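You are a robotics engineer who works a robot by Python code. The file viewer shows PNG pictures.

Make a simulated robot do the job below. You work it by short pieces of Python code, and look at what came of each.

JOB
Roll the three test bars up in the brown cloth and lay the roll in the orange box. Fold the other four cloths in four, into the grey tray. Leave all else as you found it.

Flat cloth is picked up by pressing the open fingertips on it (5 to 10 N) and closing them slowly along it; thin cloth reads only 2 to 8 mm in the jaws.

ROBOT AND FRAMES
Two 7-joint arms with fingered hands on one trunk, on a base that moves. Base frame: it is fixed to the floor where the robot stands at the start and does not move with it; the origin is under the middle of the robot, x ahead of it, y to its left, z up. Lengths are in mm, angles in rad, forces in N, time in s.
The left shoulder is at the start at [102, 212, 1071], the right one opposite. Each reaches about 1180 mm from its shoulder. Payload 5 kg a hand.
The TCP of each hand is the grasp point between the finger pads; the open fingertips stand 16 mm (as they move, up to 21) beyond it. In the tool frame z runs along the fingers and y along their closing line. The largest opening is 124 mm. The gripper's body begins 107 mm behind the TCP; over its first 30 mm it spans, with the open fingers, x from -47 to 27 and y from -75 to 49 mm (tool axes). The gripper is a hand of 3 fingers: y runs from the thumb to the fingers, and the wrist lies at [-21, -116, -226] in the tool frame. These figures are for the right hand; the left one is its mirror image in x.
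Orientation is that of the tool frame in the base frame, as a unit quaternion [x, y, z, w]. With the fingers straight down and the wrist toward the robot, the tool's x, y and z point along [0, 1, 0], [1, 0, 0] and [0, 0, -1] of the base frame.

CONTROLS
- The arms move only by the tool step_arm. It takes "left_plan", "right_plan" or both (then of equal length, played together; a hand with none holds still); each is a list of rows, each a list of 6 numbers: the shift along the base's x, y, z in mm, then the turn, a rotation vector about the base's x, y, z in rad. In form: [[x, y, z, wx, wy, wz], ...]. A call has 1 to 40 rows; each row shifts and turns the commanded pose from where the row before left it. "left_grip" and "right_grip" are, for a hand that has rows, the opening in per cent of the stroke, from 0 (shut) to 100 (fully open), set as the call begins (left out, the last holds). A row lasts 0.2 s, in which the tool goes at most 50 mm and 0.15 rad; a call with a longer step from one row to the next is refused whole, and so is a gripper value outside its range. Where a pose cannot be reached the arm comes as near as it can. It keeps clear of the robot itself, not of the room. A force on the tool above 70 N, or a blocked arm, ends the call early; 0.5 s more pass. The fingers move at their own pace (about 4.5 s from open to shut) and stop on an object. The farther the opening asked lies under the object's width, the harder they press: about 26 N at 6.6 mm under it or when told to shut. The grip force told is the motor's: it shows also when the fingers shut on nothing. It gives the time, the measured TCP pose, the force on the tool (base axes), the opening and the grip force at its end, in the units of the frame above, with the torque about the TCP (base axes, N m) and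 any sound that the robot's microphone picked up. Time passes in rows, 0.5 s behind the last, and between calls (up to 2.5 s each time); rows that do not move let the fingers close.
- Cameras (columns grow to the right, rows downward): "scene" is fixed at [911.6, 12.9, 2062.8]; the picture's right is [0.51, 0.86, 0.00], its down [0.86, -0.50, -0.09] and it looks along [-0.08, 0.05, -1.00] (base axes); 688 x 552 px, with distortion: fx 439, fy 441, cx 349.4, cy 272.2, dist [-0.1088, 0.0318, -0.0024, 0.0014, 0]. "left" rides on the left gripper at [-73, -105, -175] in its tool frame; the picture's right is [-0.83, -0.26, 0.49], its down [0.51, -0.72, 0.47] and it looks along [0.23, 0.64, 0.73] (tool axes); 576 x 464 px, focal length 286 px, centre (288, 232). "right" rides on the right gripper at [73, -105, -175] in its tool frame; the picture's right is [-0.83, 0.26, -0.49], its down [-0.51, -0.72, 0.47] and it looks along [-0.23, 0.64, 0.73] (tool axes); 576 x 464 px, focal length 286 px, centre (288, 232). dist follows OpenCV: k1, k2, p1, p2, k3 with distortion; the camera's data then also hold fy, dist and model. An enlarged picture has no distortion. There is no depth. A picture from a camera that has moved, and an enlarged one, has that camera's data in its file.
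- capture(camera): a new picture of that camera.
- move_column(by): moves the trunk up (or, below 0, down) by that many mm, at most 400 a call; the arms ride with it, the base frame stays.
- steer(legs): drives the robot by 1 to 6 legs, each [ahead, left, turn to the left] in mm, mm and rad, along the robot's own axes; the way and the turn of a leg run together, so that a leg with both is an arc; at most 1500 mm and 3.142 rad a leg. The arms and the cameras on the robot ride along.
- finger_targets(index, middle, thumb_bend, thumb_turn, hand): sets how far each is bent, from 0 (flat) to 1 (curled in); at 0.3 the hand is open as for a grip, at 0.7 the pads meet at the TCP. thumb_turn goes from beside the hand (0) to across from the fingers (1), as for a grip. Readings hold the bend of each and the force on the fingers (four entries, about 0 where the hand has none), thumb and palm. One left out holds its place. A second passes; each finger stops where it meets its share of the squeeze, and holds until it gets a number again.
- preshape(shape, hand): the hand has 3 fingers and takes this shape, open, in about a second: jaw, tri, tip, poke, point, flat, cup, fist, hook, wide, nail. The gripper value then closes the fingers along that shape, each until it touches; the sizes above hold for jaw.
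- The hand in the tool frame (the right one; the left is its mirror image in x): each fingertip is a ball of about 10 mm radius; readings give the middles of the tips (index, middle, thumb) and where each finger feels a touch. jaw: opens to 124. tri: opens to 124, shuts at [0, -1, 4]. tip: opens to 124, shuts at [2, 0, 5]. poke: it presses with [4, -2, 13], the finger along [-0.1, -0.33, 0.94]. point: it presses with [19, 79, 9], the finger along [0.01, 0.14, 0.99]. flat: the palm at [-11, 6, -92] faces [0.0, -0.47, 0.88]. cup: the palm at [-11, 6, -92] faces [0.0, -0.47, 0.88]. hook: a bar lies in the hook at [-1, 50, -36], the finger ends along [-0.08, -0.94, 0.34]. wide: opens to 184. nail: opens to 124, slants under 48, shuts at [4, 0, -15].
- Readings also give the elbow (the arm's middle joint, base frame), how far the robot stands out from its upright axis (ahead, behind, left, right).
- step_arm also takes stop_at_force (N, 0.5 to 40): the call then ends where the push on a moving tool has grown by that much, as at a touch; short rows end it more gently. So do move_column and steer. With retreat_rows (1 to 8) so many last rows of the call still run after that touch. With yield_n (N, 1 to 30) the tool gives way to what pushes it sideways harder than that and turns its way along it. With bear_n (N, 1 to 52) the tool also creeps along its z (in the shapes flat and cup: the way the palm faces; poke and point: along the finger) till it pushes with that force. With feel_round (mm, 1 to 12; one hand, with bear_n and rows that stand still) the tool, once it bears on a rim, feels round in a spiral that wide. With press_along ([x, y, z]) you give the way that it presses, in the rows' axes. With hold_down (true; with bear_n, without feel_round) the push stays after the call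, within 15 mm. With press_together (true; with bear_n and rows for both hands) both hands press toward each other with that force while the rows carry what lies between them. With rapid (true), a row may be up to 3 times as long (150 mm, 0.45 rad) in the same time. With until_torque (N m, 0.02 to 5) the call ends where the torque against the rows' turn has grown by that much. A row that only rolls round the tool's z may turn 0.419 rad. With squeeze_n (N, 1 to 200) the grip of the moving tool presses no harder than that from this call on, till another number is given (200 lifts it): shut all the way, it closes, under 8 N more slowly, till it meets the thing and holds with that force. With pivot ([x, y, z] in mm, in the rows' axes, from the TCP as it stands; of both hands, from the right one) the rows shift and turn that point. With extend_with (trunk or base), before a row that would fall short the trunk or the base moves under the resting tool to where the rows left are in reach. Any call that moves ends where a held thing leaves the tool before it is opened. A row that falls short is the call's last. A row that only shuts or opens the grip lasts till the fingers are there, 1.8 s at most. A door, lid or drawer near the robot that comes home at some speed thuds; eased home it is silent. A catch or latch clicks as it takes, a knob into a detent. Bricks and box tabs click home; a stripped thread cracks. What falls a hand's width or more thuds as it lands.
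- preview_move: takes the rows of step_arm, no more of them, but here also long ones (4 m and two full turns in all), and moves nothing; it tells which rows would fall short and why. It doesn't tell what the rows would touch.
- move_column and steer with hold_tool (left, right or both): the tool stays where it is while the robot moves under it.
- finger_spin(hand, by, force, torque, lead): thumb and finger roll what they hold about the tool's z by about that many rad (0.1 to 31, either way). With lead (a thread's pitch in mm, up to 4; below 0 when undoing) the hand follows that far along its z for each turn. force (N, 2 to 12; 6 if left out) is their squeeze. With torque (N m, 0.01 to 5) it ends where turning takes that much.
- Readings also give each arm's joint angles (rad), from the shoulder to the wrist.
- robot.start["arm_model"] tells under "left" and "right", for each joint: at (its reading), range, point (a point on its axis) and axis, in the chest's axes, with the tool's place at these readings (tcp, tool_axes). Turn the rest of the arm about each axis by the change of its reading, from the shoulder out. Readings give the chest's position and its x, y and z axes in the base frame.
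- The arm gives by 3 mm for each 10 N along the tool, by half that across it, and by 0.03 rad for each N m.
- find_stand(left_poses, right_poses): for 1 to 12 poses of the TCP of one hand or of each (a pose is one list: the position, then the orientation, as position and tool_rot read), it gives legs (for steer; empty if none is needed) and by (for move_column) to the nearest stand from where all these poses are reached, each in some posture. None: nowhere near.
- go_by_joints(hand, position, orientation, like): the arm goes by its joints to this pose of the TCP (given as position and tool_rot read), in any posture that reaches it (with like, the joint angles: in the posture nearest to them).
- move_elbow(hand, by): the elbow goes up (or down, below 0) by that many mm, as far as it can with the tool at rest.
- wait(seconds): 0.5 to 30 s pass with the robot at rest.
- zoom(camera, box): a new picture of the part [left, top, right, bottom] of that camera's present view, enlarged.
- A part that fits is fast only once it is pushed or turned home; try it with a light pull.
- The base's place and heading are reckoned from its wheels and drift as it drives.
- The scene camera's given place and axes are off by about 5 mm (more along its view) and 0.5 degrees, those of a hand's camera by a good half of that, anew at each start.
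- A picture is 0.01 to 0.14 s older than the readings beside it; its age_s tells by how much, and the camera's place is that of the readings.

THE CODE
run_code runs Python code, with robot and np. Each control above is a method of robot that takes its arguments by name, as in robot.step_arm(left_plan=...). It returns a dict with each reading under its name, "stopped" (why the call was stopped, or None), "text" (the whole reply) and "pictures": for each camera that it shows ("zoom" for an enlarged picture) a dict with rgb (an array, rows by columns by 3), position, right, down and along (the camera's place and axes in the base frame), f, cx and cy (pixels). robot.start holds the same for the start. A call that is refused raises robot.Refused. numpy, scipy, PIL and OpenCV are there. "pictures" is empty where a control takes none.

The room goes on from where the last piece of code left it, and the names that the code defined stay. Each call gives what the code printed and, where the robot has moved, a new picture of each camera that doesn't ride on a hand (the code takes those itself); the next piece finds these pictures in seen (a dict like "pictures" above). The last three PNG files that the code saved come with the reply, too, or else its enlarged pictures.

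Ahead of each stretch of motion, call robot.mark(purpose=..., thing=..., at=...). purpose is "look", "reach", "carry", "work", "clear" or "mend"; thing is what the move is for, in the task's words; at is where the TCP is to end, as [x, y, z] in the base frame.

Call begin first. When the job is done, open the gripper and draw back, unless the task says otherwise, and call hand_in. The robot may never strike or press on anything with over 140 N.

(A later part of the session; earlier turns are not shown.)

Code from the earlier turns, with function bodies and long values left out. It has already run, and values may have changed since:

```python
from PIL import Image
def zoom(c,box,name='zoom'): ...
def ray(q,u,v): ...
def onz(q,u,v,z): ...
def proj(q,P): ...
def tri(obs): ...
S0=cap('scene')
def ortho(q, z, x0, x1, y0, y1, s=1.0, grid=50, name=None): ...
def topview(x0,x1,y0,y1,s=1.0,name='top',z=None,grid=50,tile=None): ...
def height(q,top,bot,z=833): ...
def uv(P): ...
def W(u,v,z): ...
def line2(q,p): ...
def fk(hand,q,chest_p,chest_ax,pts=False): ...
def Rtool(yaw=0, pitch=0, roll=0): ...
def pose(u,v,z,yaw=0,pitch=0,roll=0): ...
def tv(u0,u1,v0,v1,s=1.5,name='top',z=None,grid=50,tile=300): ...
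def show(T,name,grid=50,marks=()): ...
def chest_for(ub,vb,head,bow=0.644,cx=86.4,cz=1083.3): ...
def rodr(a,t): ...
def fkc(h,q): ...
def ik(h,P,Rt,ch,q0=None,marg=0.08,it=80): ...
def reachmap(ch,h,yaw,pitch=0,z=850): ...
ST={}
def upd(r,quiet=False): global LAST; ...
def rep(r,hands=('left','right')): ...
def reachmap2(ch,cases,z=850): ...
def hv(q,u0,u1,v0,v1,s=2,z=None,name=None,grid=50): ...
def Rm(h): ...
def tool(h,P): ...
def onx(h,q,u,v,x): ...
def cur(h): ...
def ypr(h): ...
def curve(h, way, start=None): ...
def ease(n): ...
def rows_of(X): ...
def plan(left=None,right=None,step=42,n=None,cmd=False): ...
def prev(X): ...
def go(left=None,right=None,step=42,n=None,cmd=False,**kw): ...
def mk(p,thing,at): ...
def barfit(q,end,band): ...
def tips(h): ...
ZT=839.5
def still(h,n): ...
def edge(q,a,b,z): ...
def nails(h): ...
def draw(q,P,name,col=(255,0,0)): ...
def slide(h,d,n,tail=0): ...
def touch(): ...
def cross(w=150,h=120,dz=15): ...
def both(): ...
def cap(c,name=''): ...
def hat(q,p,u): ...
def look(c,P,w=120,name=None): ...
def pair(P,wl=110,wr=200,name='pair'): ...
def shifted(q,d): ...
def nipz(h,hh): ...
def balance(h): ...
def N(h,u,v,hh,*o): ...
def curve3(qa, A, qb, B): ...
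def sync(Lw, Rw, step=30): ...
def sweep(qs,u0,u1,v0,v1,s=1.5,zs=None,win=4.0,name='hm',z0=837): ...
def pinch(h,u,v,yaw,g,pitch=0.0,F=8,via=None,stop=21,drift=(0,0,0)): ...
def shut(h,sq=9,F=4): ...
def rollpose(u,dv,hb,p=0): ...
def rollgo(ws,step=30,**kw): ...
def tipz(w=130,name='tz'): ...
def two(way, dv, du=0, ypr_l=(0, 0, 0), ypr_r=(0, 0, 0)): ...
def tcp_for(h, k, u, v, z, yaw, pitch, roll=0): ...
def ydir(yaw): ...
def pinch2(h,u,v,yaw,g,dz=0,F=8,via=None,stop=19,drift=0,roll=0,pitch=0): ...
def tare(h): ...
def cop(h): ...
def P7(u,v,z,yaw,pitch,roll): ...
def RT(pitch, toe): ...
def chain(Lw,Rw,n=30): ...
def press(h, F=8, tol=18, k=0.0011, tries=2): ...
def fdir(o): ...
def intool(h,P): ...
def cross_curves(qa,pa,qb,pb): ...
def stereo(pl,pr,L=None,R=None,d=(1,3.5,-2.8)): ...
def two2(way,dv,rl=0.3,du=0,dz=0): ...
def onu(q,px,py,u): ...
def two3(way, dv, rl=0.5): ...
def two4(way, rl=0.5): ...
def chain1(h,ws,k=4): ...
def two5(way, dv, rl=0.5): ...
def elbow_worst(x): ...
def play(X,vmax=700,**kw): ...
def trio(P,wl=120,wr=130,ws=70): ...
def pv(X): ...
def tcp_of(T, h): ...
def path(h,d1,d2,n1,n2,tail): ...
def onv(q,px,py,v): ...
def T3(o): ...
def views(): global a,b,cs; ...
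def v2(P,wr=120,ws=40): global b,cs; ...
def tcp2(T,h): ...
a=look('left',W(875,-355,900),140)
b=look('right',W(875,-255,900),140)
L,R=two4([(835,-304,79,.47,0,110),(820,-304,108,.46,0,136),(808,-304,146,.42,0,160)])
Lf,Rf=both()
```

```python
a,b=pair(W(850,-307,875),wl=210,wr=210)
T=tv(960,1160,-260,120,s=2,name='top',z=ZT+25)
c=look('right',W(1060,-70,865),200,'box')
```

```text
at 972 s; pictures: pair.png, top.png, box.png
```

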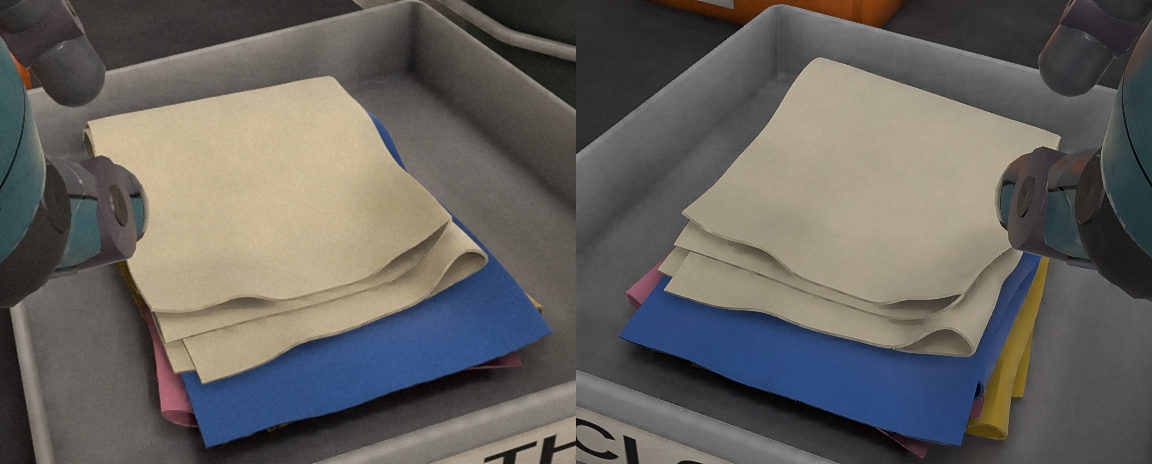

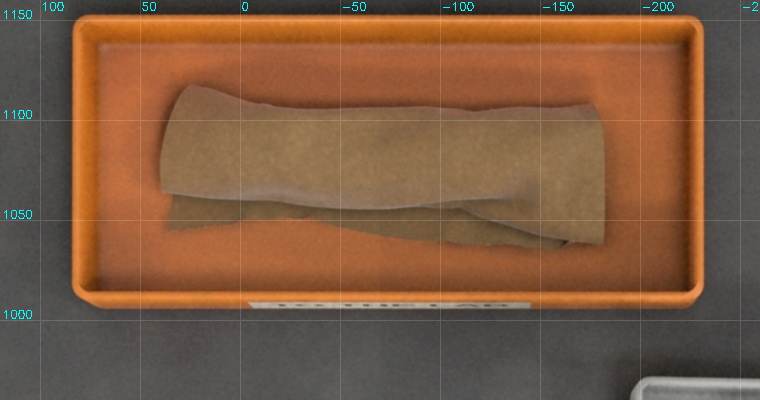

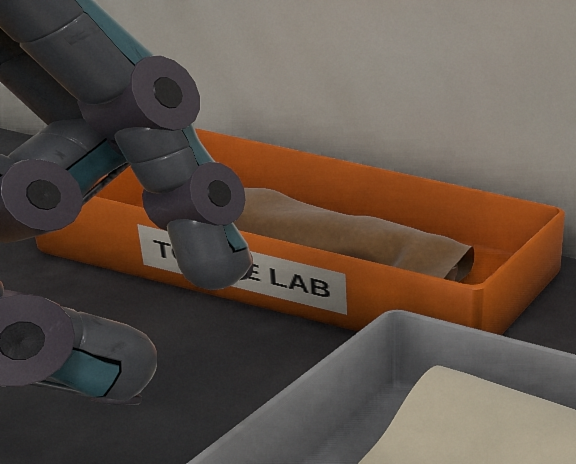

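```python
mk('clear','grey tray',(650,60,1060))
X=plan(left=[(745,-140,1030,0,0.45,-0.45),(650,60,1060,0,0.55,-0.4)],right=[(740,-350,1030,0,0.45,0.45),(650,-240,1060,0,0.55,0.4)],step=40)
print(elbow_worst(X['left']).max().round())
play(X,lg=124,rg=124,hold=8)
T=tv(560,1190,-480,690,s=0.9,name='top',z=ZT+20,grid=100)
print(ST['left_finger_gap'],ST['right_finger_gap'])
Image.fromarray(np.hstack([S0['rgb'],cap('scene',None)['rgb']])).save('cmp.png')
```

```text
609.0
PREVIEW left hand would fall short: row 11 (row 11: joint 4 at its end (1 is at the shoulder); short by 6.0 mm and 0.0 rad; the last pose is in reach with the trunk moved by 50.0 mm; with extend_with the robot looks for a place from which the rows are in reach)
left fingertips at the last pose, as now bent (base frame): [[650.0, 171.0, 1067.0], [596.0, 200.0, 1098.0], [615.0, 167.0, 1046.0]]
right fingertips at the last pose, as now bent (base frame): [[700.0, -117.0, 1067.0], [659.0, -162.0, 1098.0], [665.0, -126.0, 1047.0]]
Traceback (most recent call last):
  File "code327", line 4, in <module>
    play(X,lg=124,rg=124,hold=8)
    ~~~~^^^^^^^^^^^^^^^^^^^^^^^^
  File "code219", line 13, in play
    return _play1(X,**kw)
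  File "code194", line 3, in play
    r=_play0(X,**kw)
  File "code52", line 7, in play
    if not t.startswith('every row is in reach'): print('PREVIEW',t);raise RuntimeError('preview')
                                                                     ^^^^^^^^^^^^^^^^^^^^^^^^^^^^^
RuntimeError: preview
at 972 s; pictures: scene
```

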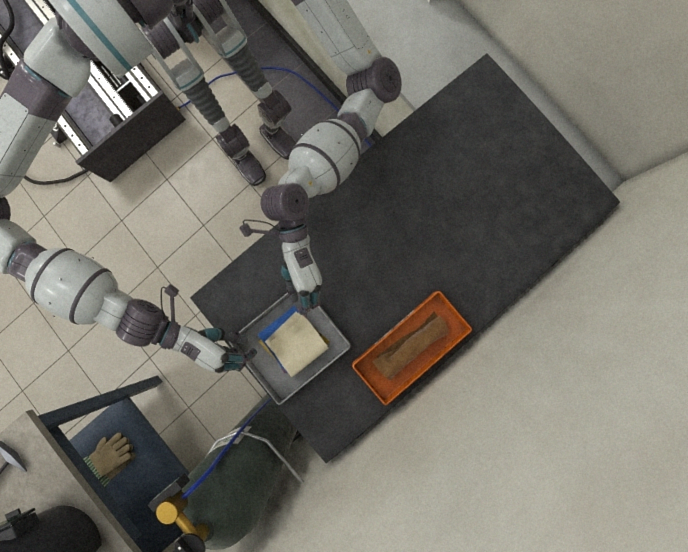

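```python
mk('clear','grey tray',(705,40,1070))
X=plan(left=[(770,-140,1035,0,0.42,-0.45),(705,40,1070,0,0.42,-0.4)],right=[(765,-350,1035,0,0.42,0.45),(700,-230,1070,0,0.42,0.4)],step=36)
print(elbow_worst(X['left']).max().round())
play(X,lg=124,rg=124,hold=7)
T=tv(560,1190,-480,690,s=0.9,name='top',z=ZT+20,grid=100)
print(ST['left_finger_gap'],ST['right_finger_gap'])
Image.fromarray(np.hstack([robot.start['pictures']['scene']['rgb'],cap('scene',None)['rgb']])).save('cmp.png');Lf,Rf=both()
```

```text
586.0
t 975.1 stopped None
  left uvz [ 705.    40.6 1070.1] F [ 0.  -0.3  0.1] gap 117.2 gf 0.0 ff [0.0, 0.0, 0.0, 0.1, 0.1, 0.0] elb [ 408.  529. 1008.]
  right uvz [ 700.1 -230.1 1070.3] F [ 0.4 -1.7  0.5] gap 115.8 gf 0.1 ff [0.0, 0.0, 0.1, 0.0, 0.1, 0.0] elb [ 194. -646. 1199.]
  >> ['stops so far: 1']
117.2 115.8
at 979 s; pictures: scene, top.png, cmp.png, both.png
```

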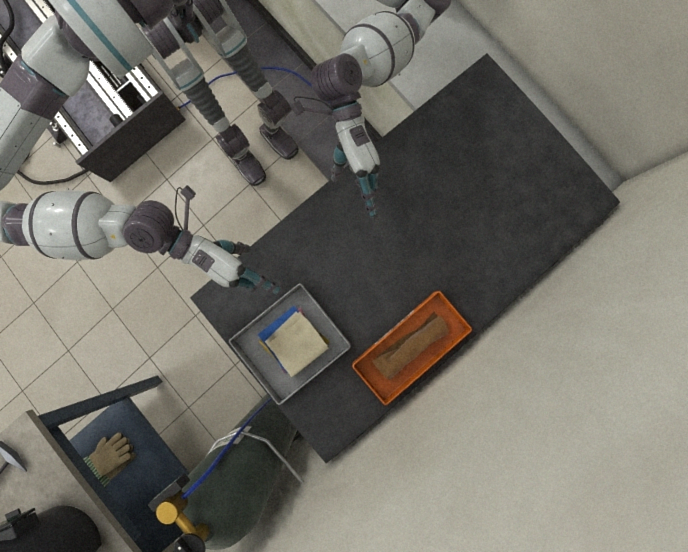

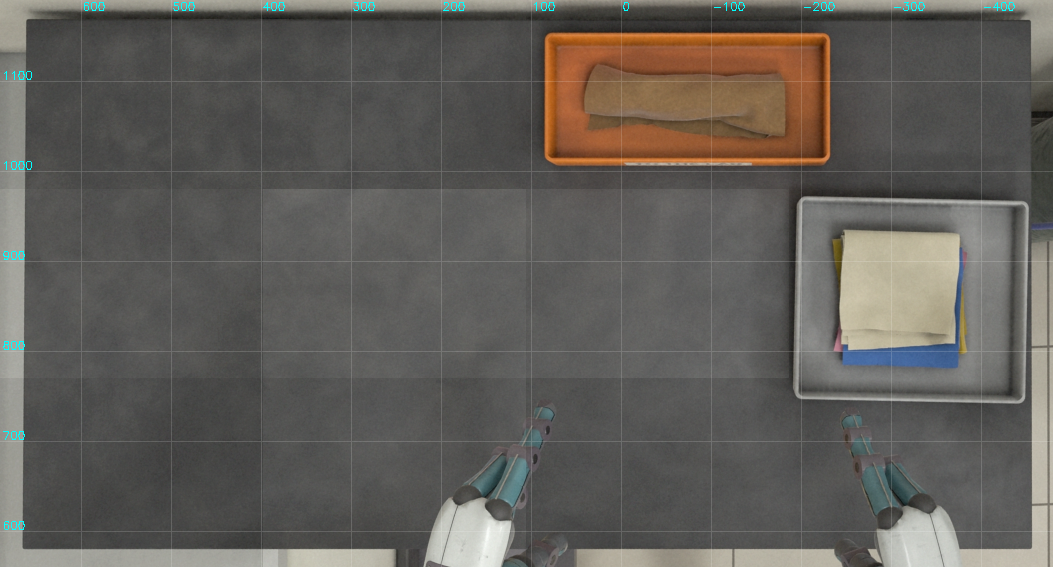

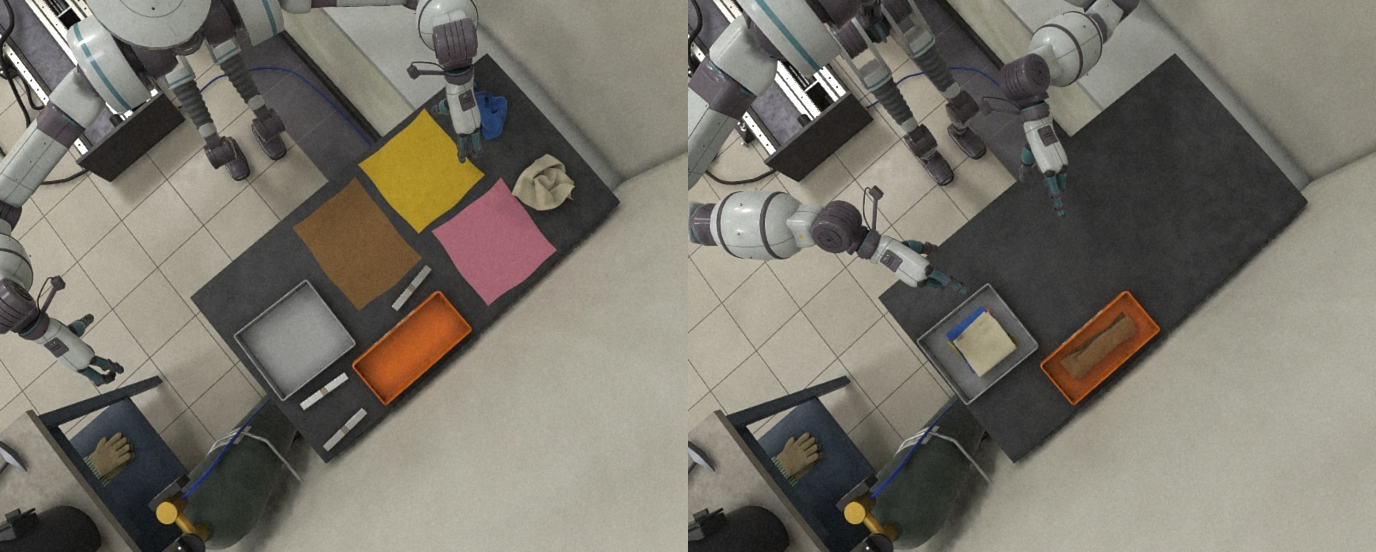

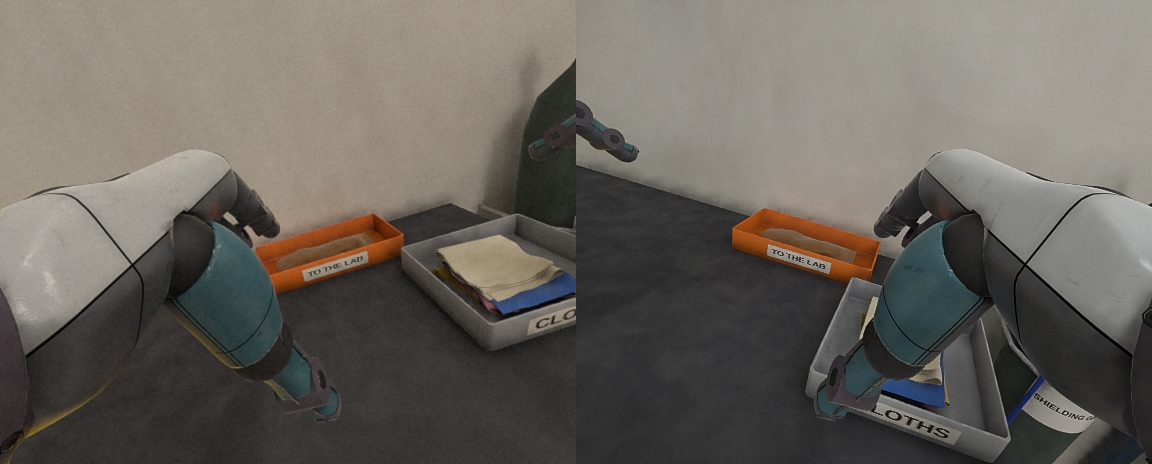

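Request:
hand_in()

```text
Handed in.
```

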